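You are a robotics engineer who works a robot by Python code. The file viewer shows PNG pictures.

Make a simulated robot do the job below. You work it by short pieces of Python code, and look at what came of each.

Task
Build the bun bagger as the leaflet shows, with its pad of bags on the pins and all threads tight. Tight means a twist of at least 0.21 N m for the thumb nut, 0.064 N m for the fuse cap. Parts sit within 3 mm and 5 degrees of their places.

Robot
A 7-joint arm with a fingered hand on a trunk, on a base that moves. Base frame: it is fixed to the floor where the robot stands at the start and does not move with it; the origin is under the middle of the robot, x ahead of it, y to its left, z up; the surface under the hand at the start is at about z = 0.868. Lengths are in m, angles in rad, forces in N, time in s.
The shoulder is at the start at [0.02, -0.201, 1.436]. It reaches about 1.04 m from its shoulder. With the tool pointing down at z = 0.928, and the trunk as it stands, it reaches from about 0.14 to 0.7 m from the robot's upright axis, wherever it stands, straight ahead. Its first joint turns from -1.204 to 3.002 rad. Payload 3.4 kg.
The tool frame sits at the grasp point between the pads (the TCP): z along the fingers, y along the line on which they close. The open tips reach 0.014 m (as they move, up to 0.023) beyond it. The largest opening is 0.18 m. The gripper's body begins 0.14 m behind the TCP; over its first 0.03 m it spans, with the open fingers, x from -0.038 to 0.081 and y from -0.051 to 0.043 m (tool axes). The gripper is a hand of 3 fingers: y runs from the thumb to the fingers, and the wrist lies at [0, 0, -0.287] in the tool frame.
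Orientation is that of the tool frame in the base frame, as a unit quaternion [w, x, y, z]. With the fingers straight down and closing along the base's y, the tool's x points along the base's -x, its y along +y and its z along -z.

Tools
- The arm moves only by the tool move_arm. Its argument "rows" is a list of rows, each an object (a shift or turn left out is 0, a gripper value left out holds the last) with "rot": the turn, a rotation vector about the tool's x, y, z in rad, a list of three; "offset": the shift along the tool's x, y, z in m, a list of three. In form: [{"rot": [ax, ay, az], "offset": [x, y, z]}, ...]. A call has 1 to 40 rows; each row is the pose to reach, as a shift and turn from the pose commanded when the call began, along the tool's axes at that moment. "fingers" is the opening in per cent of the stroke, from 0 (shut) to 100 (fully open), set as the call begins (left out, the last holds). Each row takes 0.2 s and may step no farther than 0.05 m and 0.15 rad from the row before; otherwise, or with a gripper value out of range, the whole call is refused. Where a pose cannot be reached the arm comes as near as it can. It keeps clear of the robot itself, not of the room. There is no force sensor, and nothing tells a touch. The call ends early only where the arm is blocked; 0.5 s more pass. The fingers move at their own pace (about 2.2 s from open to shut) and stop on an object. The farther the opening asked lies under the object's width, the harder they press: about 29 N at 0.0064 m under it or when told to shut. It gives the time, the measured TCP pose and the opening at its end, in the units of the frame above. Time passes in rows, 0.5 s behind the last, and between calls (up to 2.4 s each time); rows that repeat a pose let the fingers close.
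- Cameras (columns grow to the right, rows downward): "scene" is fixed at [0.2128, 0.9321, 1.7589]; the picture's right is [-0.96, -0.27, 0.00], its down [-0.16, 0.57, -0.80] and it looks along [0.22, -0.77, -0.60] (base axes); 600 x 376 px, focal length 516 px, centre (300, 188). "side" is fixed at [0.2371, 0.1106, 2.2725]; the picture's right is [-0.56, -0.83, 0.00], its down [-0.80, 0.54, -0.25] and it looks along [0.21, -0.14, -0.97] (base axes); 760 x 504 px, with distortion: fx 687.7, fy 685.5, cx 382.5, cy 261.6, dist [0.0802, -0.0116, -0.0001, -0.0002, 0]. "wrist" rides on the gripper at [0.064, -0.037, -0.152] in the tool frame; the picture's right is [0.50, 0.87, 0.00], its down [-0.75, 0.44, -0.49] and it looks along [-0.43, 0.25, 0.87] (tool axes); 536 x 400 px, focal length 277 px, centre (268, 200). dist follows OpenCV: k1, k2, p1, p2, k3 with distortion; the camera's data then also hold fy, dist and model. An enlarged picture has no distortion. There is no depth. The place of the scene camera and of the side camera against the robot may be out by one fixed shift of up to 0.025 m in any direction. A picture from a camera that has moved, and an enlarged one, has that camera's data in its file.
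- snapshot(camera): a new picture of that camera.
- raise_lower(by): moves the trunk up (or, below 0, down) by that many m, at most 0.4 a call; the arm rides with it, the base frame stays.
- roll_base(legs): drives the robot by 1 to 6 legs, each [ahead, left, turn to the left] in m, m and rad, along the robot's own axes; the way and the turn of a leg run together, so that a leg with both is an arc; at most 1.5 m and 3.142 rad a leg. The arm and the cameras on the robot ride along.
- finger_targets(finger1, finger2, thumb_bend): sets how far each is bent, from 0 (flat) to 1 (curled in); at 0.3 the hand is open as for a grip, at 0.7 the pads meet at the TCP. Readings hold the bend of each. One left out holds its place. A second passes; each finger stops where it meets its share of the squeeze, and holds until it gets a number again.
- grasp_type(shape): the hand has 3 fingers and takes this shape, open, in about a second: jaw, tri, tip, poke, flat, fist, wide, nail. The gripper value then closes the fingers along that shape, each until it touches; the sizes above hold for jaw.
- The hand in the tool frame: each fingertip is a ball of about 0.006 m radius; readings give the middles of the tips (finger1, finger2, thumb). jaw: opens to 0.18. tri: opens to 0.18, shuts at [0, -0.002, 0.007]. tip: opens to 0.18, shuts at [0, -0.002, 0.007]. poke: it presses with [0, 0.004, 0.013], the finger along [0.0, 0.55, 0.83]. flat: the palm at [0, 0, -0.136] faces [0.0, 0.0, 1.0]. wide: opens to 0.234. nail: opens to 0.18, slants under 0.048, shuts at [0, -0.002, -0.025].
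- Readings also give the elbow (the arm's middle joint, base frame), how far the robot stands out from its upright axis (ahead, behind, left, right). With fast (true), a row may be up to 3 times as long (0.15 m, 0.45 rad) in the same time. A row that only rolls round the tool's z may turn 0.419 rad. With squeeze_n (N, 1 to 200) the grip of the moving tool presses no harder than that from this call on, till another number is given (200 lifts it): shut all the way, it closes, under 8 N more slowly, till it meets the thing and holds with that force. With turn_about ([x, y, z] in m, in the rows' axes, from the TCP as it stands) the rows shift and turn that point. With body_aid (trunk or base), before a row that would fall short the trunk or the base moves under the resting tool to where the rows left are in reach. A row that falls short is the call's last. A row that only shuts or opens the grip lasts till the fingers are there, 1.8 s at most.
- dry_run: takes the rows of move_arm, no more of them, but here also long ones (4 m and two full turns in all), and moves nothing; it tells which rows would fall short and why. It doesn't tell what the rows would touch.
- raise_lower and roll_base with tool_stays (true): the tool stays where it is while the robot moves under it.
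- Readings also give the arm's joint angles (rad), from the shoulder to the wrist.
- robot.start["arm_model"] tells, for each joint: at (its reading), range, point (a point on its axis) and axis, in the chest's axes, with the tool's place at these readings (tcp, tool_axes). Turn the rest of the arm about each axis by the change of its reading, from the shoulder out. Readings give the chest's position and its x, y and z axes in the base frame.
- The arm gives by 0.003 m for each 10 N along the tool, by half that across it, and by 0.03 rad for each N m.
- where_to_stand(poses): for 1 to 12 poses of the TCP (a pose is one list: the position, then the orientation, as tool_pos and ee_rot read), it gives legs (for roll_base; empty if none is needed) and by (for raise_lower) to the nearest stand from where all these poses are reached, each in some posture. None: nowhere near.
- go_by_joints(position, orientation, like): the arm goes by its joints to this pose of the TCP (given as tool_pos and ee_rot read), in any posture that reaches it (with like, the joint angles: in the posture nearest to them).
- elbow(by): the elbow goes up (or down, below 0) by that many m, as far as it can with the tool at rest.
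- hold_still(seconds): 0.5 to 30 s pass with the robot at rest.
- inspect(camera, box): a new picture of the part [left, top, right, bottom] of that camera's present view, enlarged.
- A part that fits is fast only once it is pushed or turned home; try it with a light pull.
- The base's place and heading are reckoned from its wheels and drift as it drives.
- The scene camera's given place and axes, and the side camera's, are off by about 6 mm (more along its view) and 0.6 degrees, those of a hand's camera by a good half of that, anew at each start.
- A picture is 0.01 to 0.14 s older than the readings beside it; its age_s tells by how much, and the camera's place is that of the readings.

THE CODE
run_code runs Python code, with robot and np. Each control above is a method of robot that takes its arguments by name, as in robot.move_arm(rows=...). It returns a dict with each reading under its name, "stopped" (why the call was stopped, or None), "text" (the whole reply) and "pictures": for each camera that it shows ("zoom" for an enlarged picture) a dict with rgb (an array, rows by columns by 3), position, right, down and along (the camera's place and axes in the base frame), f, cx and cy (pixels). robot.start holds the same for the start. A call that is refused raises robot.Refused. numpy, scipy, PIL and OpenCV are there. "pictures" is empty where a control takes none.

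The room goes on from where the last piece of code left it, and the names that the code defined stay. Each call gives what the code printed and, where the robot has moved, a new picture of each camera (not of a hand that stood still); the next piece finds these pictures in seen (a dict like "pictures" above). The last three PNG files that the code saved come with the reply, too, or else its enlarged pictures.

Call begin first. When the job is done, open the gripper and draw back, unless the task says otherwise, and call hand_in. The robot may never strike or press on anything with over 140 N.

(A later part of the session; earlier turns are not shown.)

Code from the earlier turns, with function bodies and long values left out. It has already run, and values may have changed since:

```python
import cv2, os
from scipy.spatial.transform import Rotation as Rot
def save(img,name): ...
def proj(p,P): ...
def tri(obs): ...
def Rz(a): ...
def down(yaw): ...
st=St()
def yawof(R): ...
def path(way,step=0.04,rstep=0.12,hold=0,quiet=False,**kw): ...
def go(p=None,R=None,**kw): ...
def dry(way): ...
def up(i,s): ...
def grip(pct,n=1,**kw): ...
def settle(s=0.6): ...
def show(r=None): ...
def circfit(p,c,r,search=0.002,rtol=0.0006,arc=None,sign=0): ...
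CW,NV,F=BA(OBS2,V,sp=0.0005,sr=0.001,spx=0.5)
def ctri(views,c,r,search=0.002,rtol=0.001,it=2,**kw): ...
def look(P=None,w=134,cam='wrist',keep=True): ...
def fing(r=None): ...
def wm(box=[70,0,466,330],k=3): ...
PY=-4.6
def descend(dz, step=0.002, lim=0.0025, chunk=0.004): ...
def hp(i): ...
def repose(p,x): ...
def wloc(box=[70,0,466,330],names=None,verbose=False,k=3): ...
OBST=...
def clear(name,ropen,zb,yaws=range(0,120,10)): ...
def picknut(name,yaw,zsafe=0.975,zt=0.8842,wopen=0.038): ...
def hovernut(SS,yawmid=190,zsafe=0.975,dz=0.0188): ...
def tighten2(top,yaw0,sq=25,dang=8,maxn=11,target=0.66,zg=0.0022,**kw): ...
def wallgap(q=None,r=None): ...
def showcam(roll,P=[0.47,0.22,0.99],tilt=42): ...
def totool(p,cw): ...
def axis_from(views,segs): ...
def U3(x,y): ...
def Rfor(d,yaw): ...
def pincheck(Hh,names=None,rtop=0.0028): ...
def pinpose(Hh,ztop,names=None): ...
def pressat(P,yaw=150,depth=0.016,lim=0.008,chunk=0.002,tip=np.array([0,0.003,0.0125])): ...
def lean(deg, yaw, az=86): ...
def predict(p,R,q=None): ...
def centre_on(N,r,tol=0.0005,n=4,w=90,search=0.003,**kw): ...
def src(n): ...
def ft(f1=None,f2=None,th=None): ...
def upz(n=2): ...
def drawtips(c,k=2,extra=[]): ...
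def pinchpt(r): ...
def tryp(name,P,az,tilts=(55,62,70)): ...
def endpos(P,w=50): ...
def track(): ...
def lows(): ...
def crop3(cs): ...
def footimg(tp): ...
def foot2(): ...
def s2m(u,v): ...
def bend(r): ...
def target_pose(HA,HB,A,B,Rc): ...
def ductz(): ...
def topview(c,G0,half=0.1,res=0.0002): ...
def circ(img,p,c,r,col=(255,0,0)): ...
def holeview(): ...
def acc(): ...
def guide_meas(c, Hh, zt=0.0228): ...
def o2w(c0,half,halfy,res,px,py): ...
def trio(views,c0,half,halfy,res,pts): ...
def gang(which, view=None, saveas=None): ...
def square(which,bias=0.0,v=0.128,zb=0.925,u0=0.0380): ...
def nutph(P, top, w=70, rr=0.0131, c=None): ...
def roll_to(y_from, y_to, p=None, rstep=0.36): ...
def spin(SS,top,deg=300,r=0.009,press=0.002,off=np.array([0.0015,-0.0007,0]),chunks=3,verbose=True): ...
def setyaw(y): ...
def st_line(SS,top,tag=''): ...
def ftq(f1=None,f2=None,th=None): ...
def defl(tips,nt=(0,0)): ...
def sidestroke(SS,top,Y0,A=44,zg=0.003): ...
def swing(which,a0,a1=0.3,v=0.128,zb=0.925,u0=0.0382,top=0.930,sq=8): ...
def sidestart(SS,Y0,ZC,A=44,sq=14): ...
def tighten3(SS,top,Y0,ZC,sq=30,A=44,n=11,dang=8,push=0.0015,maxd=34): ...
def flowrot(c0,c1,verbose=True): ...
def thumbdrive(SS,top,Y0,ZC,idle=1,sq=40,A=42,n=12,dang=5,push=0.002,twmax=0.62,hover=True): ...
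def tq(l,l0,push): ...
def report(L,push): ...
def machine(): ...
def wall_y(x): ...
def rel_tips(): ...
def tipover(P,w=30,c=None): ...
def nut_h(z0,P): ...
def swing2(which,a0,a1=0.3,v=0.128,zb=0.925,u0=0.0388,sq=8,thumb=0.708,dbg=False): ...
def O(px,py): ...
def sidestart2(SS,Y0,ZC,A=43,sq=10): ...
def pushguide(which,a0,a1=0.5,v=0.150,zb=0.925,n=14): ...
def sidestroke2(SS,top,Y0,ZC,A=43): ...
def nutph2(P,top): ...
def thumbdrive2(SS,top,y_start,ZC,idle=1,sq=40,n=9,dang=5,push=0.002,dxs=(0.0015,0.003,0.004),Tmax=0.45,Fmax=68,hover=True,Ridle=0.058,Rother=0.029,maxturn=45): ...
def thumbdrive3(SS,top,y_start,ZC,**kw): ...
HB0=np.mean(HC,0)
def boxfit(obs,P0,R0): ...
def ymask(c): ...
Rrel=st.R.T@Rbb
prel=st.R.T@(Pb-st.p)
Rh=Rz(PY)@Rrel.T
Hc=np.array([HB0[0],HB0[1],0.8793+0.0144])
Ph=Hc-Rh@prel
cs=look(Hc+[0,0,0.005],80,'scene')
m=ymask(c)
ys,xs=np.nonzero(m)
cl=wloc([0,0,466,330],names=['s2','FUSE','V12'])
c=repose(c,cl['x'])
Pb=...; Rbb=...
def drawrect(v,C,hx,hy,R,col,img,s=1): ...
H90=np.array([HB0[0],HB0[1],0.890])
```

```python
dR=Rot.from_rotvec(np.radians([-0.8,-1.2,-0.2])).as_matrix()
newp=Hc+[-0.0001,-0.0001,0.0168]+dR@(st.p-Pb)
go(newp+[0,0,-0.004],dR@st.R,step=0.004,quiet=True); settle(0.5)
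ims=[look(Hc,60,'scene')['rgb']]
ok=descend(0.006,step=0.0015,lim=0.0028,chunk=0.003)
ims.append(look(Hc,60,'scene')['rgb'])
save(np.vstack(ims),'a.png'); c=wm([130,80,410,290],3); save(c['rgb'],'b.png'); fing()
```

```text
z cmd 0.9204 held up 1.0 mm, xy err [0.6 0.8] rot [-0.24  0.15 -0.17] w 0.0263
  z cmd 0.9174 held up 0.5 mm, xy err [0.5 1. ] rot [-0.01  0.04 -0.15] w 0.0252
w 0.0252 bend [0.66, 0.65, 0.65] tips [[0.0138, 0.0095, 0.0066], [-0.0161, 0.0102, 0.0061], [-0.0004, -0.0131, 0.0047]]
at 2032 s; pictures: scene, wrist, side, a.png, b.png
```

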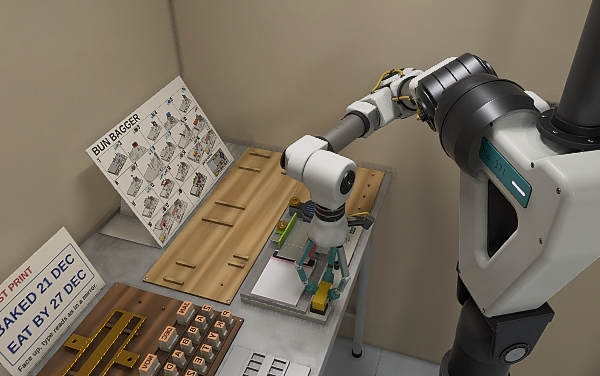

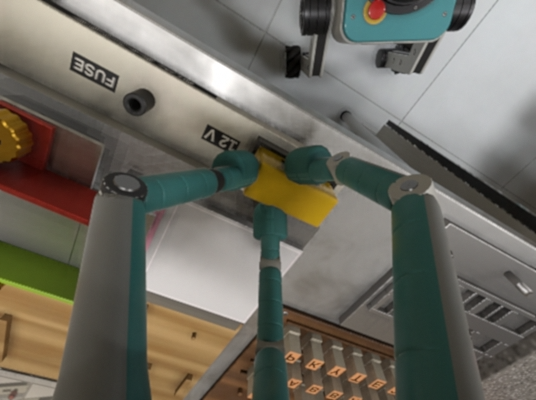

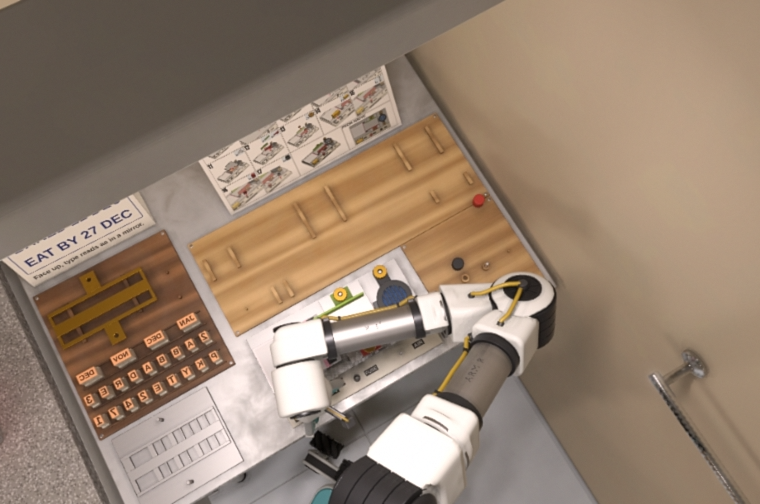

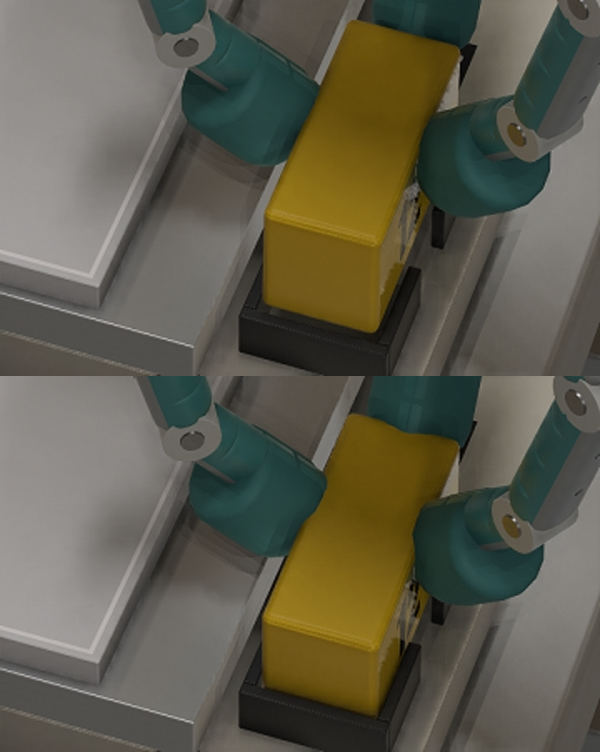

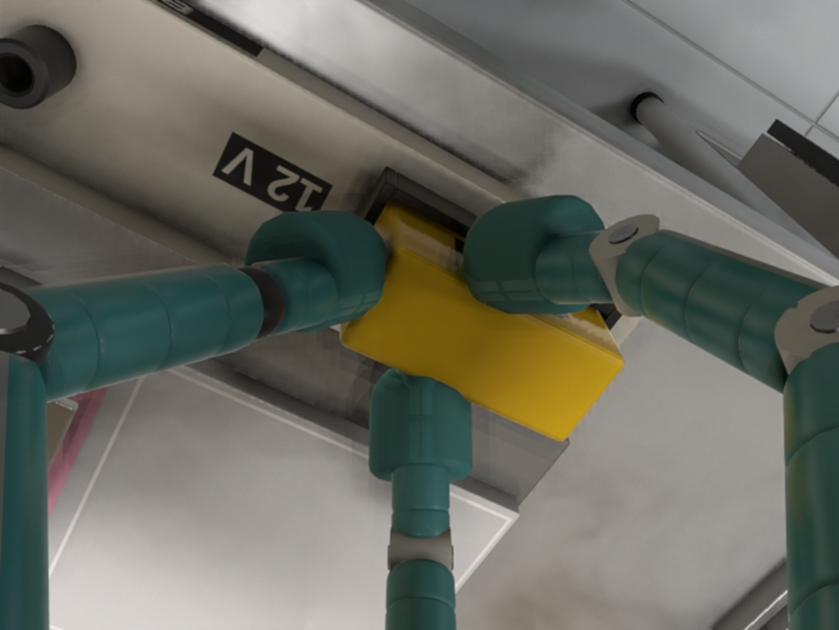

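```python
ok=descend(0.007,step=0.002,lim=0.003,chunk=0.0035)
cs=look(Hc,60,'scene')
save(cs['rgb'],'a.png'); c=wm([130,80,410,290],3); save(c['rgb'],'b.png'); fing()
```

```text
z cmd 0.9139 held up 0.3 mm, xy err [1.4 0.8] rot [ 0.02  0.12 -0.04] w 0.0252
  z cmd 0.9104 held up 2.3 mm, xy err [ 0.5 -0.2] rot [ 0.   0.1 -0.1] w 0.0248
w 0.0248 bend [0.66, 0.66, 0.65] tips [[0.0138, 0.0049, 0.006], [-0.0161, 0.0053, 0.0071], [0.0004, -0.0141, 0.0047]]
at 2034 s; pictures: scene, wrist, side, a.png, b.png
```

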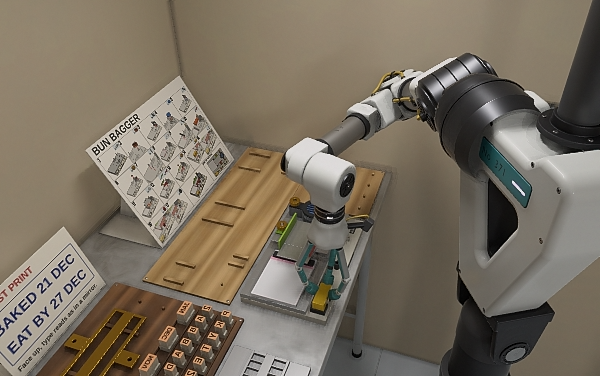

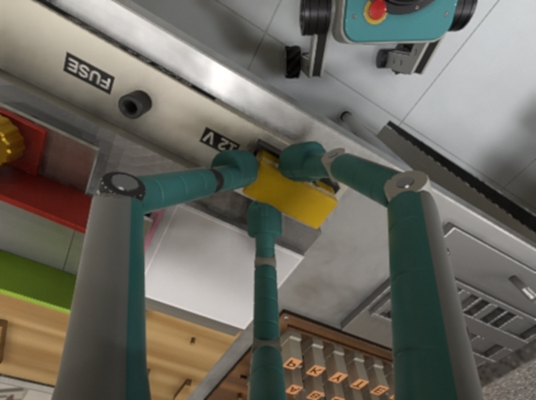

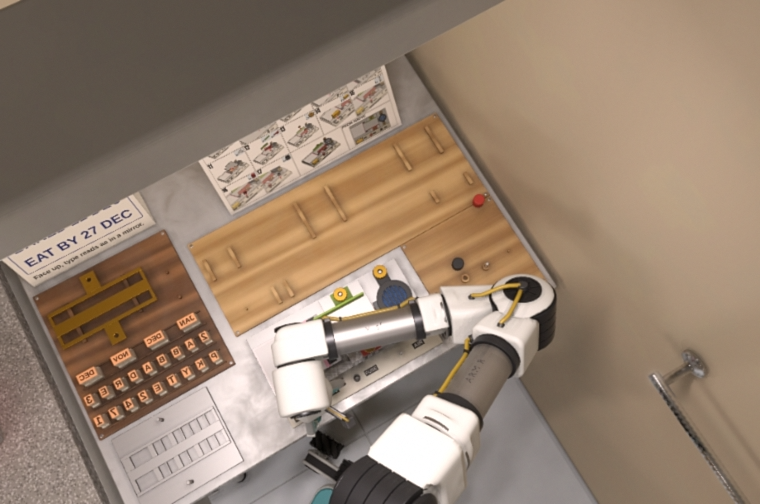

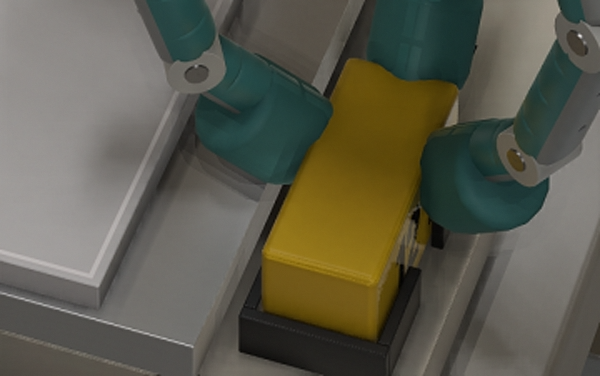

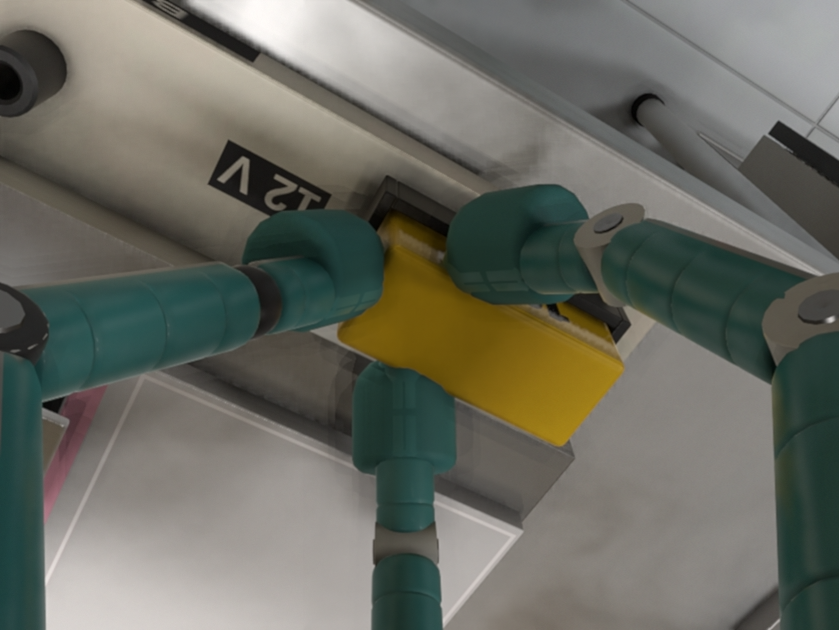

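```python
grip(28,2,squeeze_n=15); go(st.p+[0,0,0.04],step=0.02,quiet=True); go(st.p+[0,0.01,0],quiet=True,fingers=45); settle(0.8)
cl=wloc([0,0,466,330],names=['s2','FUSE','V12'])
c=repose(look(Hc,150),cl['x']); cs=look(Hc,60,'scene')
save(cs['rgb'],'a.png'); save(c['rgb'],'b.png')
```

```text
loc [-0.82  0.86 -0.59] [-0.    0.03  0.01] ['s2', 'FUSE', 'V12'] | true tool - cmd [ 0.59  0.68 -0.06] [-0.07  0.05 -0.09]
at 2038 s; pictures: scene, wrist, side, a.png, b.png
```

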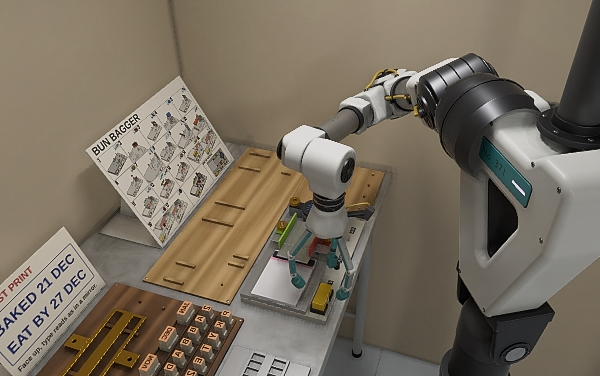

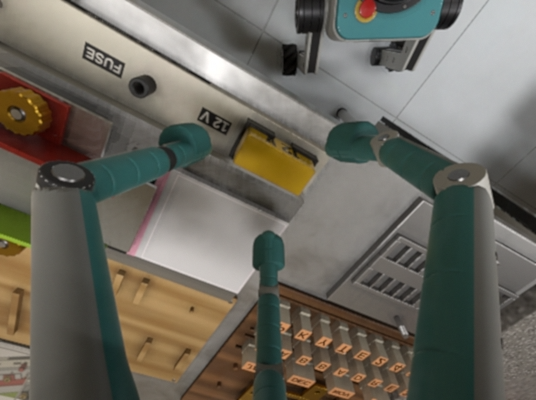

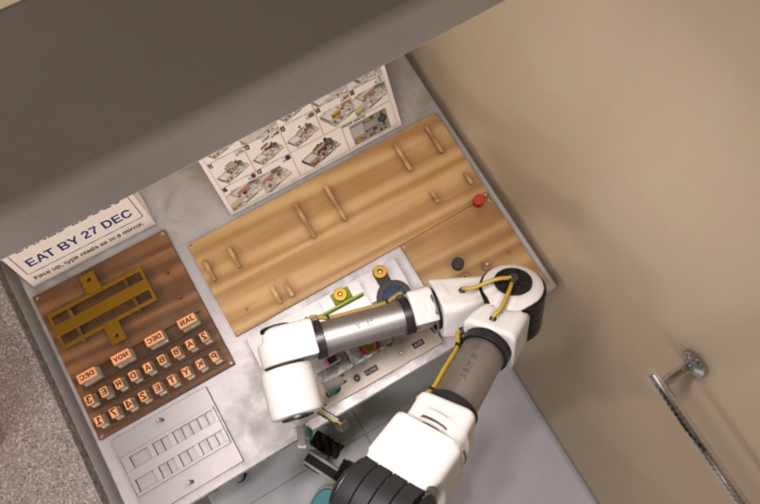

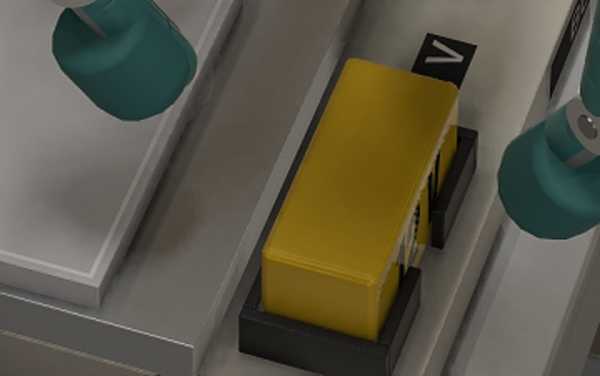

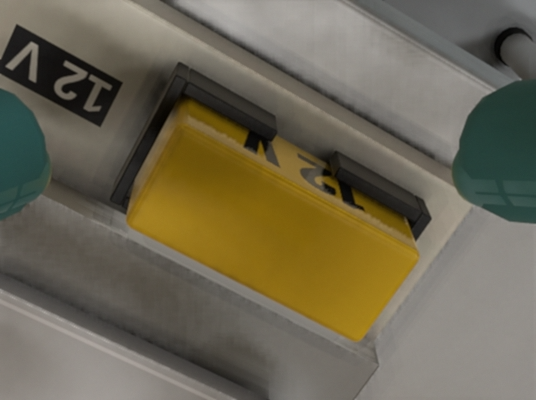

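```python
Pb,Rbb=boxfit([(c,(-1,-1,1),(183,121)),(c,(1,-1,1),(125,223)),(c,(1,1,1),(361,343)),(c,(-1,1,1),(421,252)),
 (cs,(1,1,1),(261,250)),(cs,(-1,1,1),(378,283)),(cs,(-1,-1,1),(461,82)),(cs,(1,-1,1),(347,56))],Hc,Rz(PY))
print('off',np.round((Pb-Hc)*1000,1))
cs0=cs
go(st.p+[0,0,0.0],down(10),quiet=True)
im=pressat(Pb+[0,0,0.0144],yaw=10,depth=0.014,lim=0.0065)
go(st.p+[0,0,0.03],quiet=True,fingers=45,squeeze_n=15); settle(0.8)
cs=look(Hc,60,'scene'); save(np.vstack([cs0['rgb'],im,cs['rgb']]),'a.png')
```

```text
box [0.3893 0.1846 0.8936] rotvec [-0.24 -0.71 -4.37] res [-1.6  1.6  1.   1.4 -2.1 -1.1  0.8  1.5  3.1  0.7 -0.9 -0.6 -1.6  2.4  3.2 -0.9]
off [-0.2  0.1 -0.1]
w 0.0 bend [0.7, 0.7, 0.74] tips [[0.003, 0.0038, 0.007], [-0.003, 0.0033, 0.0081], [-0.0001, -0.0008, 0.0035]]
  cmd 0.9205 up 4.4 tipz 0.9131 xy [0.5 2.8] w 0.0 [[3.0, 4.0, 7.0], [-3.0, 3.0, 7.0], [-0.0, -1.0, 4.0]]
  cmd 0.9185 up 6.2 tipz 0.9129 xy [0.8 2.8] w 0.0 [[5.0, 4.0, 7.0], [-3.0, 3.0, 7.0], [-0.0, -1.0, 4.0]]
  cmd 0.9165 up 8.0 tipz 0.9123 xy [1. 3.] w 0.0 [[5.0, 3.0, 7.0], [-3.0, 3.0, 7.0], [-0.0, -2.0, 4.0]]
at 2049 s; pictures: scene, wrist, side, a.png
```

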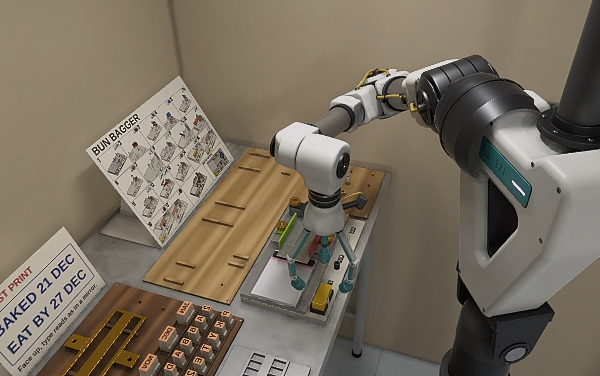

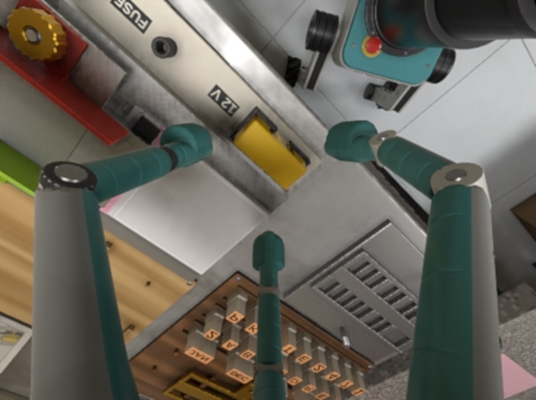

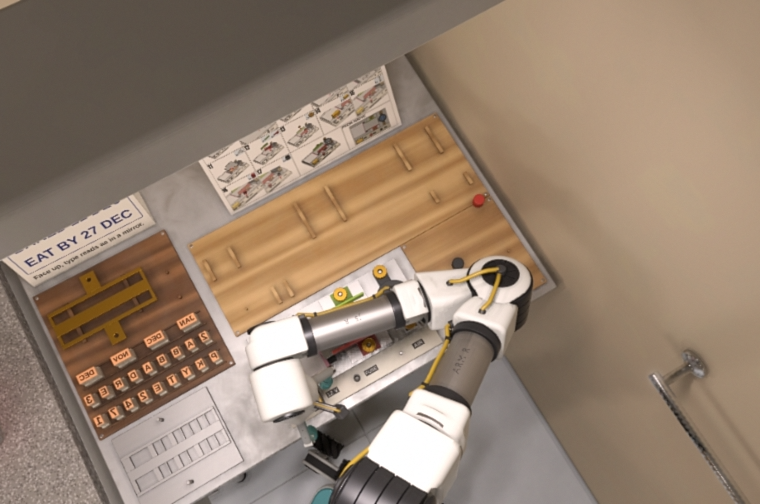

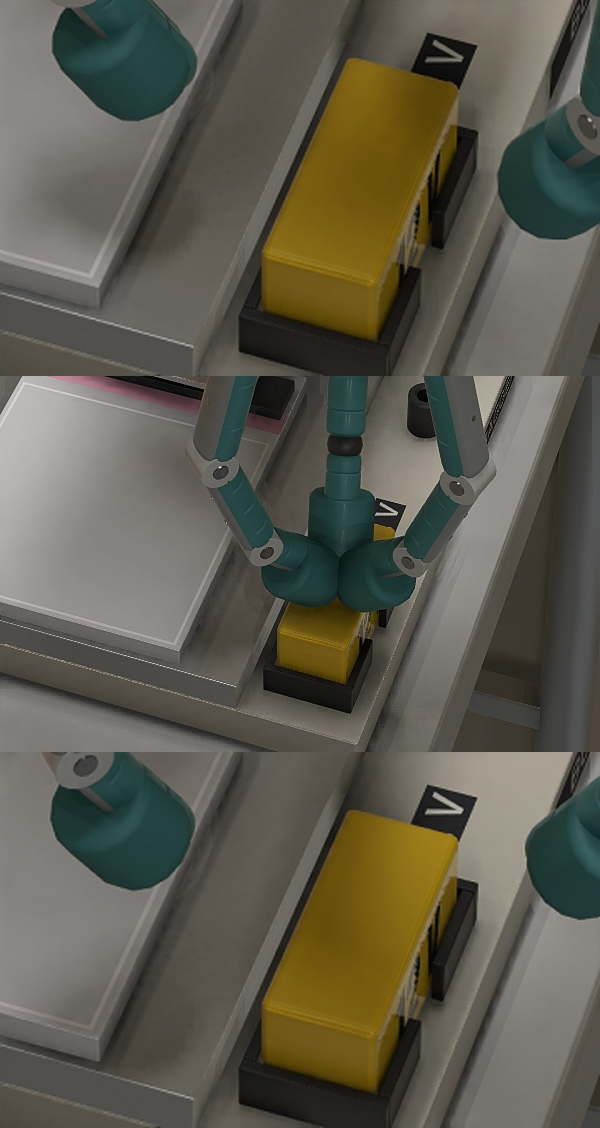

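```python
for k in ['nutA','nutB','nutC','nutD']: OBST.pop(k,None)
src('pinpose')
go([0.40,0.12,0.985],down(60),quiet=True); go([0.42,-0.10,0.985],down(90),quiet=True); show()
FT=F['fuseT']
for yw in (90,120,150,180): predict(FT+[0,0,0.0],down(yw))
clear('fuseT',0.016,0.886)
```

```text
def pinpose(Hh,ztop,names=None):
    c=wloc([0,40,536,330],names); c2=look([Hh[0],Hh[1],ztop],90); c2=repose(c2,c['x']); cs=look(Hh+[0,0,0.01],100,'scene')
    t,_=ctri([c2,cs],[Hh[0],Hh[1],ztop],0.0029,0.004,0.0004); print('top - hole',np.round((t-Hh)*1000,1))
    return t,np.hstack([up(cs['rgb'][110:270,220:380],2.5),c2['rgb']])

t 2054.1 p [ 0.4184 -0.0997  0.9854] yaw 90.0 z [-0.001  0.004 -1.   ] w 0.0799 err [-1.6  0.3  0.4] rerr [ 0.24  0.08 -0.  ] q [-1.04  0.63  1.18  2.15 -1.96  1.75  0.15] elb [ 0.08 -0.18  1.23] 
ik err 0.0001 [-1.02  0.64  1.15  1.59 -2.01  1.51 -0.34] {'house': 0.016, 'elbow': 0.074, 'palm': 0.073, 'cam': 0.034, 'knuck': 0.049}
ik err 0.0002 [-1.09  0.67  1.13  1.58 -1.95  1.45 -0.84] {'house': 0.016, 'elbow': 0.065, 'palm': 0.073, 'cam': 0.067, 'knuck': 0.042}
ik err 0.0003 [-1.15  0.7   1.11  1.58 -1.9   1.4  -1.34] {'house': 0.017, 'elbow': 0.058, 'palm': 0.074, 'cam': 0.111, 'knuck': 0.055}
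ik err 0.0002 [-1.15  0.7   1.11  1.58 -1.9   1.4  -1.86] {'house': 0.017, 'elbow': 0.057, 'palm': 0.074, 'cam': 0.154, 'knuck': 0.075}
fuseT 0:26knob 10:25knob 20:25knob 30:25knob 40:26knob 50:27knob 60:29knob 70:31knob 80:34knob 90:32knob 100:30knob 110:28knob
at 2054 s; pictures: scene, wrist, side
```

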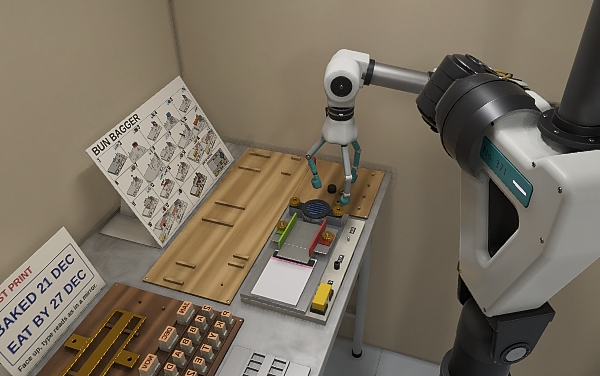

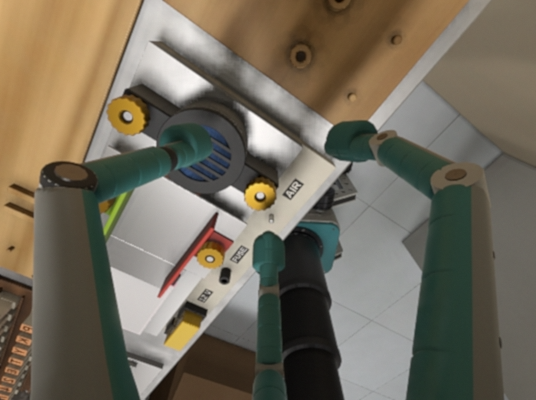

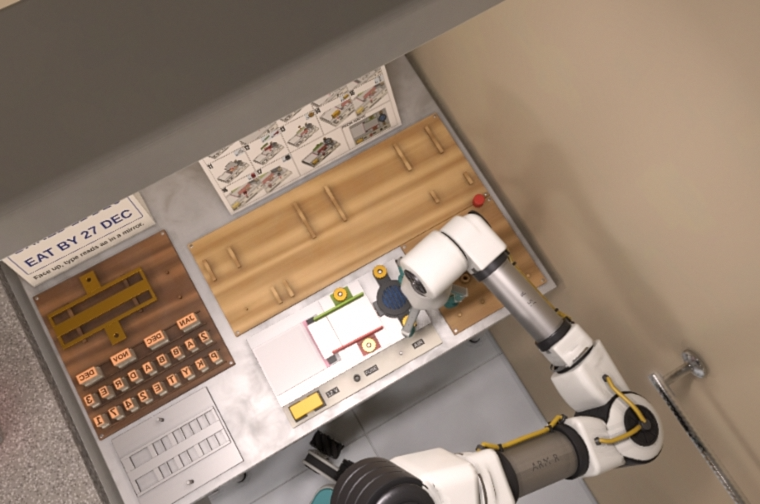

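```python
Rf=lean(3,150)
go([0.424,-0.20,0.985],lean(3,120),quiet=True); 
go([FT[0],FT[1]+0.005,0.945],Rf,quiet=True,fingers=22); settle(0.7); show(); print(wallgap())
c=look(FT-[0,0,0.012],90); cs=look(FT-[0,0,0.012],50,'scene')
save(c['rgb'],'a.png'); save(cs['rgb'],'b.png'); w=wm([0,0,536,400],2); save(w['rgb'],'c.png')
```

```text
t 2058.1 p [ 0.4234 -0.266   0.9459] yaw 149.8 z [-0.003 -0.051 -0.999] w 0.0405 err [-0.5  0.7  0.9] rerr [ 0.08 -0.03 -0.27] q [-1.    0.61  1.27  1.73 -2.07  1.67 -1.34] elb [ 0.07 -0.18  1.22] 
{'house': 0.038, 'elbow': 0.078, 'palm': 0.087, 'cam': 0.125, 'knuck': 0.071}
at 2058 s; pictures: scene, wrist, side, a.png, b.png, c.png
```

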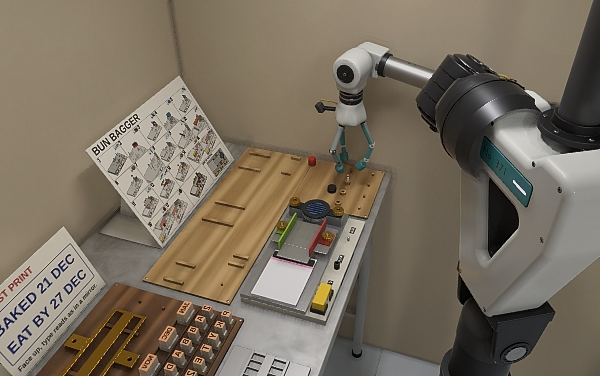

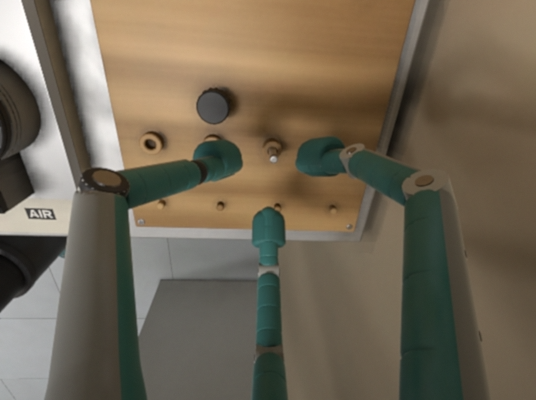

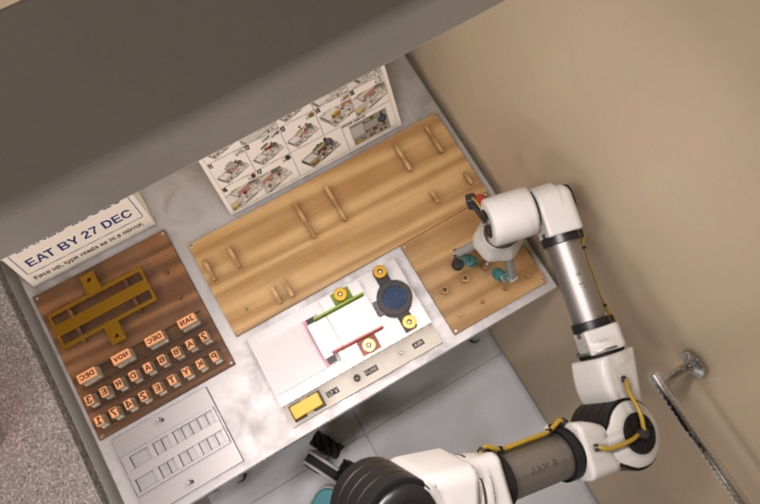

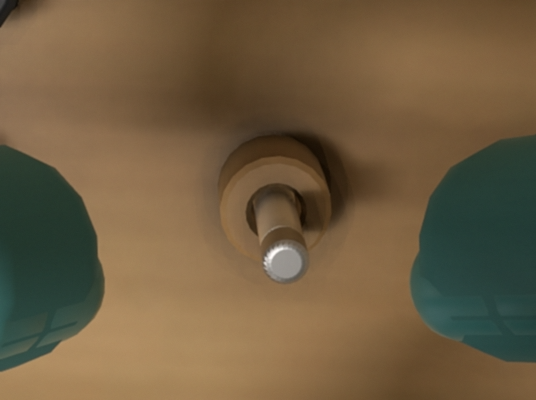

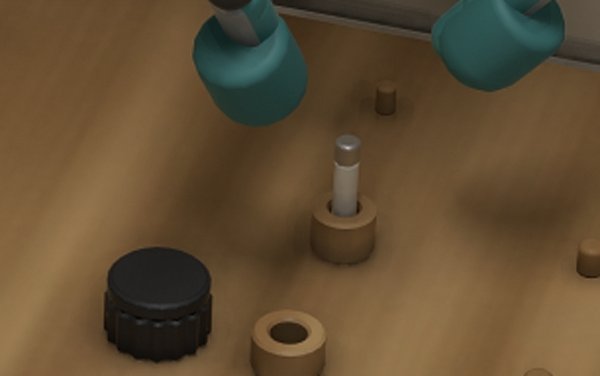

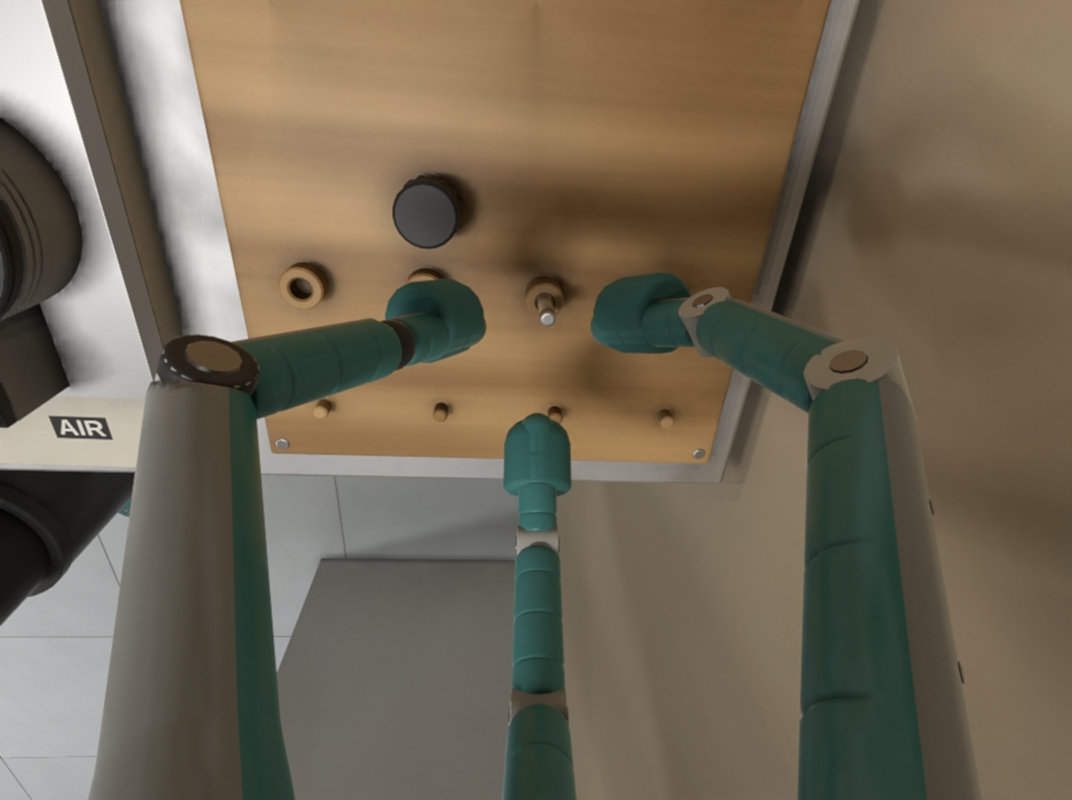

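```python
X,e=tri([(c,286,262),(cs,348,143)]); print(X,e)
ft_,r_=ctri([c,cs],X,0.003,0.001,0.0004)
print('axis',axis_from([c,cs],[((286,262),(275,205)),((348,143),(344,212))]))
rg,_=ctri([c,cs],[X[0],X[1],0.877],0.0082,0.002,0.0008)
kn,_=ctri([w,cs],F['knob'],0.0125,0.002,0.001)
for nm in ['fuse']: print(F[nm])
```

```text
[ 0.42392347 -0.27356353  0.89825456] [array([-0.3, -0.6]), array([ 0.3, -0.1])]
[ 0.424  -0.2737  0.8984] r [2.97, 3.01] [[-0.1, -0.2], [0.1, -0.0]]
axis [-0.00192471  0.00050273  0.99999802]
[ 0.4239 -0.2736  0.8781] r [7.89, 7.9] [[-0.3, -0.6], [0.4, -0.1]]
[ 0.4594 -0.2275  0.8803] r [11.88, 12.78] [[-0.6, -1.5], [2.4, -0.3]]
[0.38030637 0.07554036 0.89592081]
at 2058 s; pictures: none, as the robot has not moved
```

```python
F['fuseT']=ft_; 
G=ft_-[0,0,0.008]   # ball-centre height on fuse
Tf=G-Rf@np.array([0,0.0015,0.007])
go(Tf+[0,0,0.02]-[0.0005,0.0005,0],Rf,quiet=True,fingers=16); settle(0.5)
go(st.p-[0,0,0.0205],step=0.008,quiet=True); settle(0.6); fing()
def fuse_in_tool(Ptop,n=2):
    out=[]
    for i in range(n):
        c=look(Ptop,90); t,_,s=circfit(c,np.array(Ptop),0.003,0.003,0.0003)
        out.append(c['tR'].T@(t-[0,0,0.008]-c['tp']))
    print('grip point in tool',np.round(np.mean(out,0)*1000,1)); return c,np.mean(out,0)
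c,gp=fuse_in_tool(ft_); cs=look(ft_,50,'scene'); save(np.hstack([c['rgb'][:376],cs['rgb']]),'a.png')
```

```text
w 0.0268 bend [0.64, 0.64, 0.64] tips [[0.0183, 0.0095, 0.007], [-0.0177, 0.0097, 0.0079], [0.0005, -0.0193, 0.0076]]
grip point in tool [0.  0.5 8.1]
at 2061 s; pictures: scene, wrist, side, a.png
```

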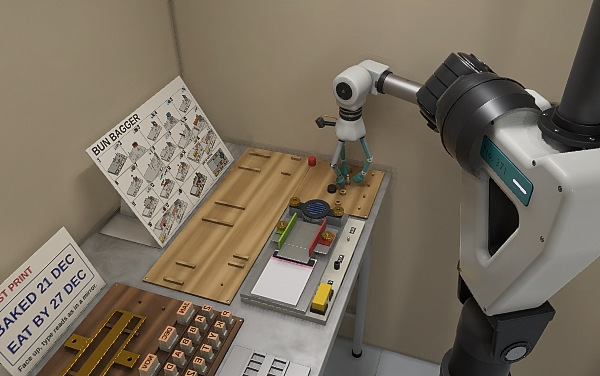

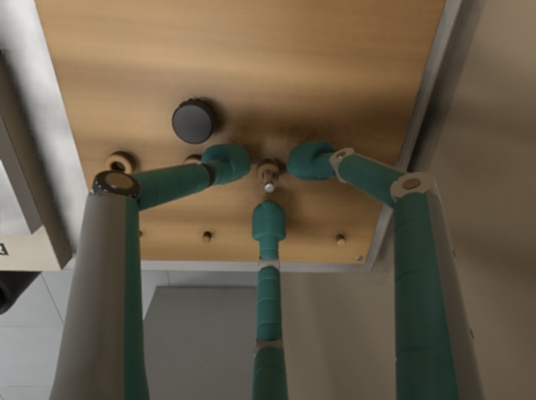

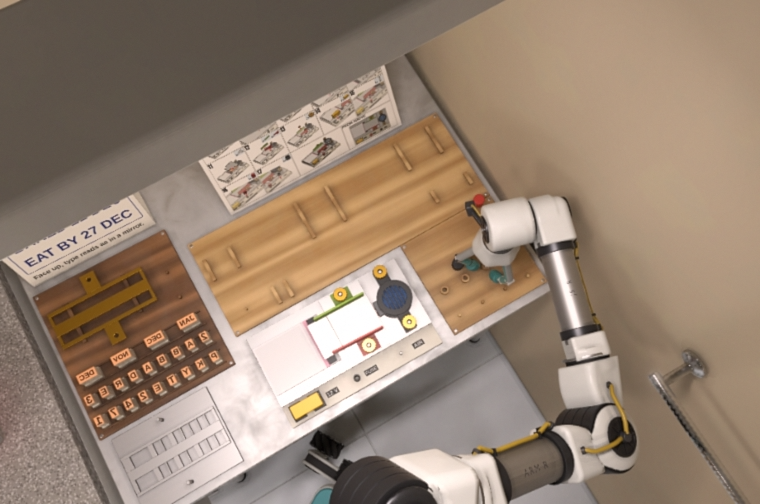

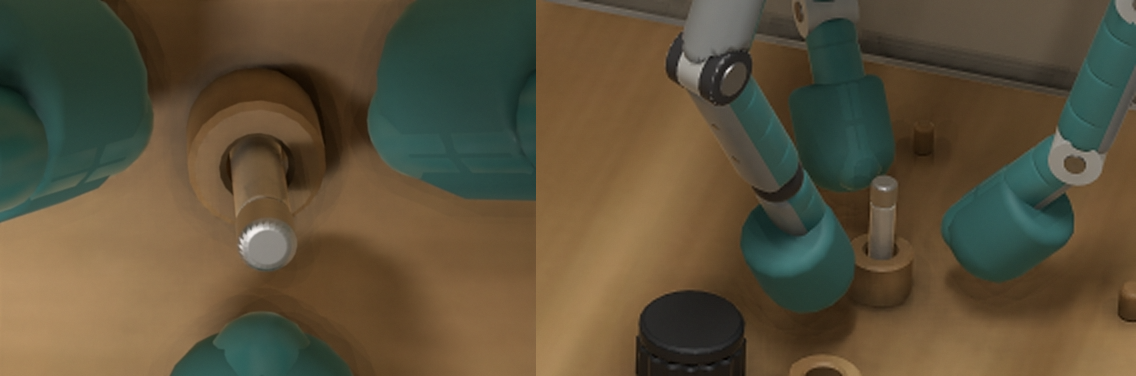

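```python
go(st.p+st.R@np.array([0,-0.0005,0.001]),quiet=True)
grip(8,2,squeeze_n=4); fing(); grip(0,3,squeeze_n=4); settle(0.5); fing()
c=look(ft_,90); cs=look(ft_,50,'scene'); save(np.hstack([c['rgb'][:376],cs['rgb']]),'a.png')
```

```text
w 0.0132 bend [0.67, 0.67, 0.67] tips [[0.0111, 0.0059, 0.0062], [-0.0114, 0.006, 0.0073], [0.0003, -0.0126, 0.0076]]
w 0.0025 bend [0.69, 0.7, 0.69] tips [[0.0073, 0.005, 0.0073], [-0.0059, 0.0039, 0.0071], [-0.0001, -0.0057, 0.0074]]
at 2064 s; pictures: scene, wrist, side, a.png
```

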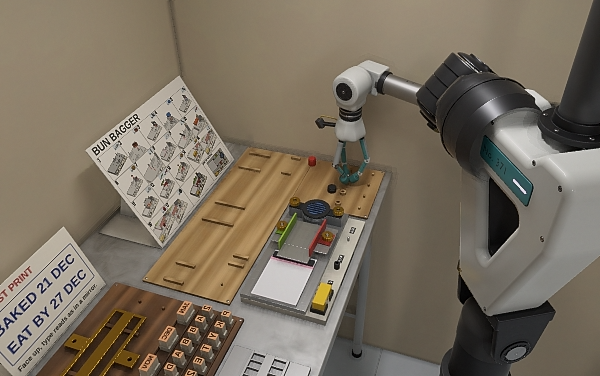

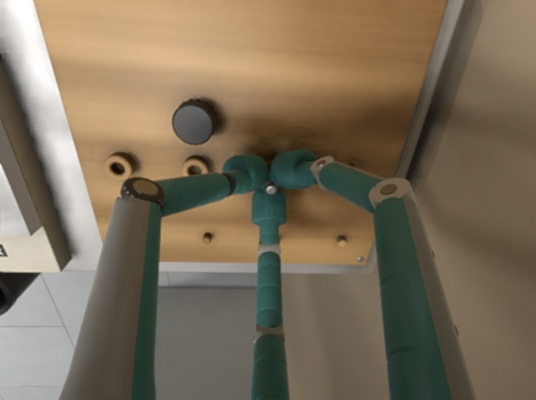

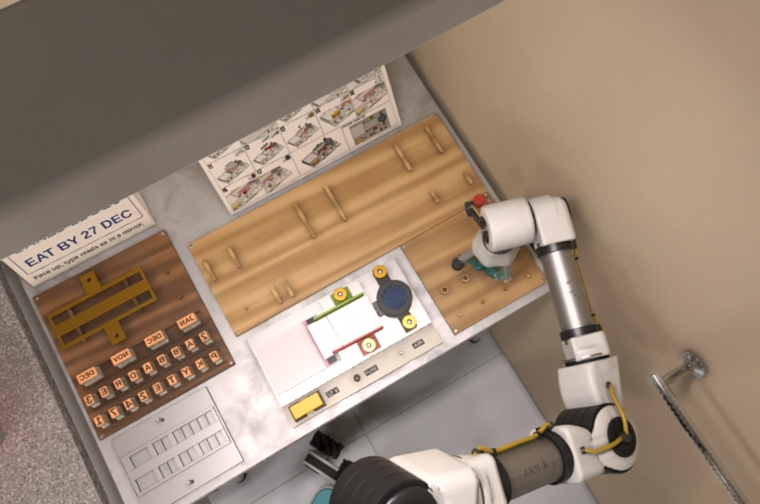

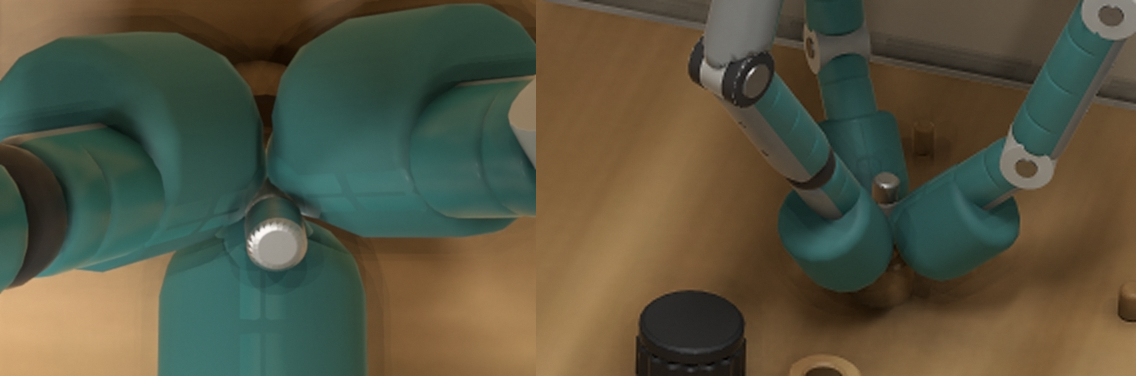

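```python
go(st.p+[0,0,0.016],step=0.004,quiet=True); go(st.p+[0,0.01,0.04],quiet=True); fing()
path([(np.array([0.56,-0.19,0.975]),lean(3,135)),(np.array([0.64,-0.05,0.975]),down(120))],quiet=True)
Pshow=np.array([0.65,0.05,0.94])
cw1,cs1=showcam(120,Pshow); print(wallgap())
cw2,cs2=showcam(210,Pshow); fing()
save(np.hstack([crop3(cs1),crop3(cs2)]),'a.png'); save(np.hstack([cw1['rgb'],cw2['rgb']]),'b.png')
```

```text
w 0.0036 bend [0.69, 0.7, 0.71] tips [[0.0074, 0.0049, 0.0073], [-0.0059, 0.0039, 0.0071], [-0.0001, -0.0057, 0.0074]]
{'house': 0.188, 'elbow': 0.16, 'palm': 0.331, 'cam': 0.336, 'knuck': 0.367}
w 0.0027 bend [0.69, 0.7, 0.7] tips [[0.0073, 0.0042, 0.0061], [-0.0059, 0.0039, 0.0071], [-0.0001, -0.0057, 0.0074]]
at 2077 s; pictures: scene, wrist, side, a.png, b.png
```

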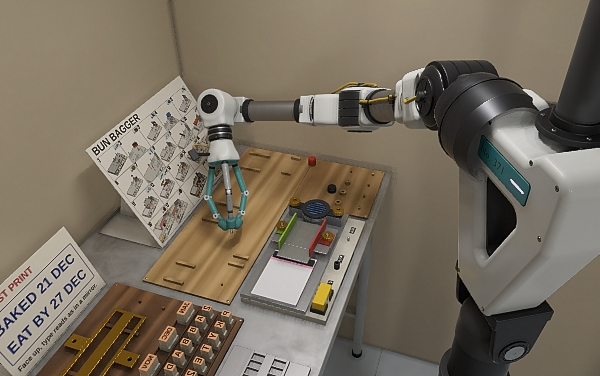

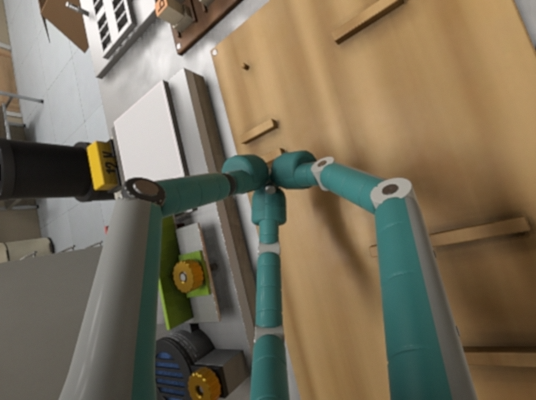

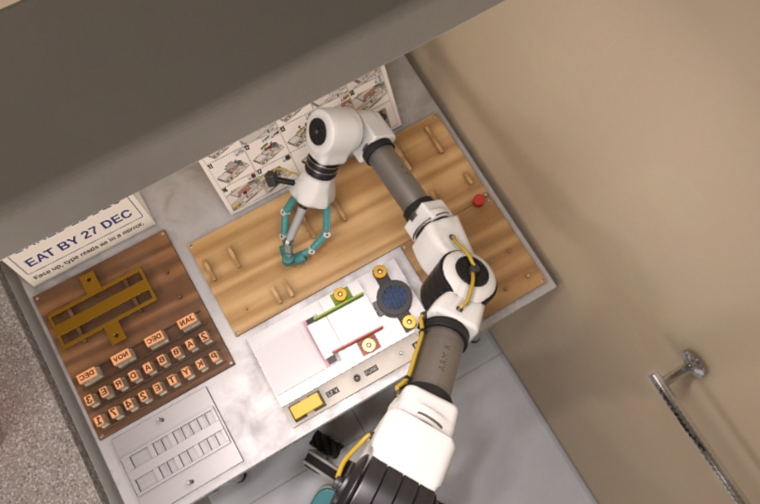

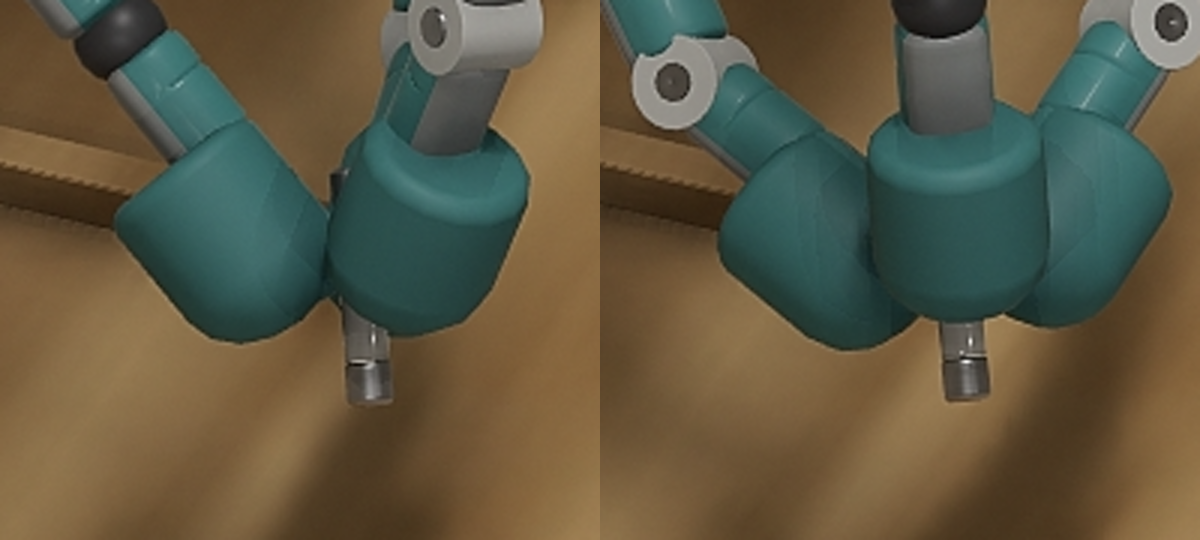

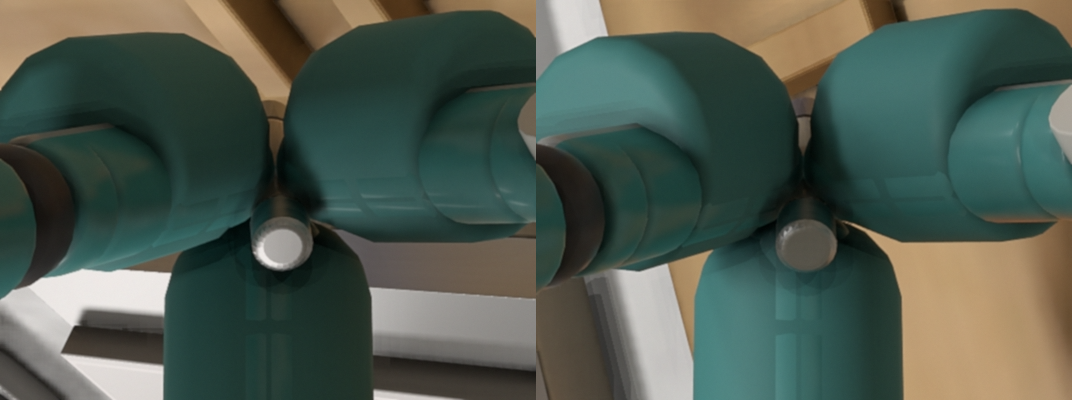

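```python
v1,v2=totool(cs1,cw1),totool(cs2,cw2)
foot,e=tri([(v1,*U3(370,402)),(v2,*U3(367,399))]); print('foot',foot*1000,e)
ax=axis_from([v1,v2],[(U3(370,402),U3(354,172)),(U3(367,399),U3(361.5,323))]); print('axis',ax)
w1=totool(cw1,cw1); w2=totool(cw2,cw2)
top,e=tri([(v1,*U3(354,174)),(w1,282,244),(w2,806-536,244)]); print('top',top*1000,e)
d=foot-top; print(np.linalg.norm(d),d/np.linalg.norm(d)); print('vertical at pick',Rf.T@[0,0,-1])
```

```text
foot [ 0.94839543 -0.57203883 29.4710162 ] [array([-0.1, -1.1]), array([0.1, 1.1])]
axis [ 0.04915751 -0.04400701  0.99782109]
top [-0.2574728   1.36023982 -0.84847162] [array([ 1.4, -0.6]), array([-5.3, -1.8]), array([ 0.8, -1.8])]
0.030404920003354322 [ 0.0396603  -0.06355151  0.99719019]
vertical at pick [-0.02294257 -0.04703925  0.99862953]
at 2077 s; pictures: none, as the robot has not moved
```

```python
axf=np.array([0.043,-0.056,0.9975]); Ri=Rfor(axf,131); HF=F['fuse'].copy()
go(st.p+[0,0,0.045],down(170),quiet=True,rstep=0.1)
Ti=HF-Ri@foot-np.array([0.0008,0.0005,0])
path([(np.array([Ti[0],Ti[1],0.99]),Ri),(Ti+[0,0,0.006],Ri)],quiet=True); settle(0.6); fing()
t,im=pinpose(HF,0.8959+0.006+0.0304,['s1','s2','FUSE','AIR','air','V12']); save(im,'a.png')
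cs=look(HF+[0,0,0.008],45,'scene'); save(cs['rgb'],'b.png')
```

```text
w 0.0025 bend [0.69, 0.7, 0.7] tips [[0.0067, 0.0038, 0.0071], [-0.0059, 0.0039, 0.0071], [-0.0001, -0.0057, 0.0074]]
loc [0.68 0.67 0.51] [-0.01  0.   -0.01] ['s2', 'AIR', 'air'] | true tool - cmd [ 1.11 -0.15  1.22] [-0.08 -0.05 -0.39]
[0.3807 0.0745 0.9342] r [3.22, 3.1] [[0.7, 0.7], [-0.2, 0.1]]
top - hole [ 0.4 -1.  38.3]
at 2084 s; pictures: scene, wrist, side, a.png, b.png
```

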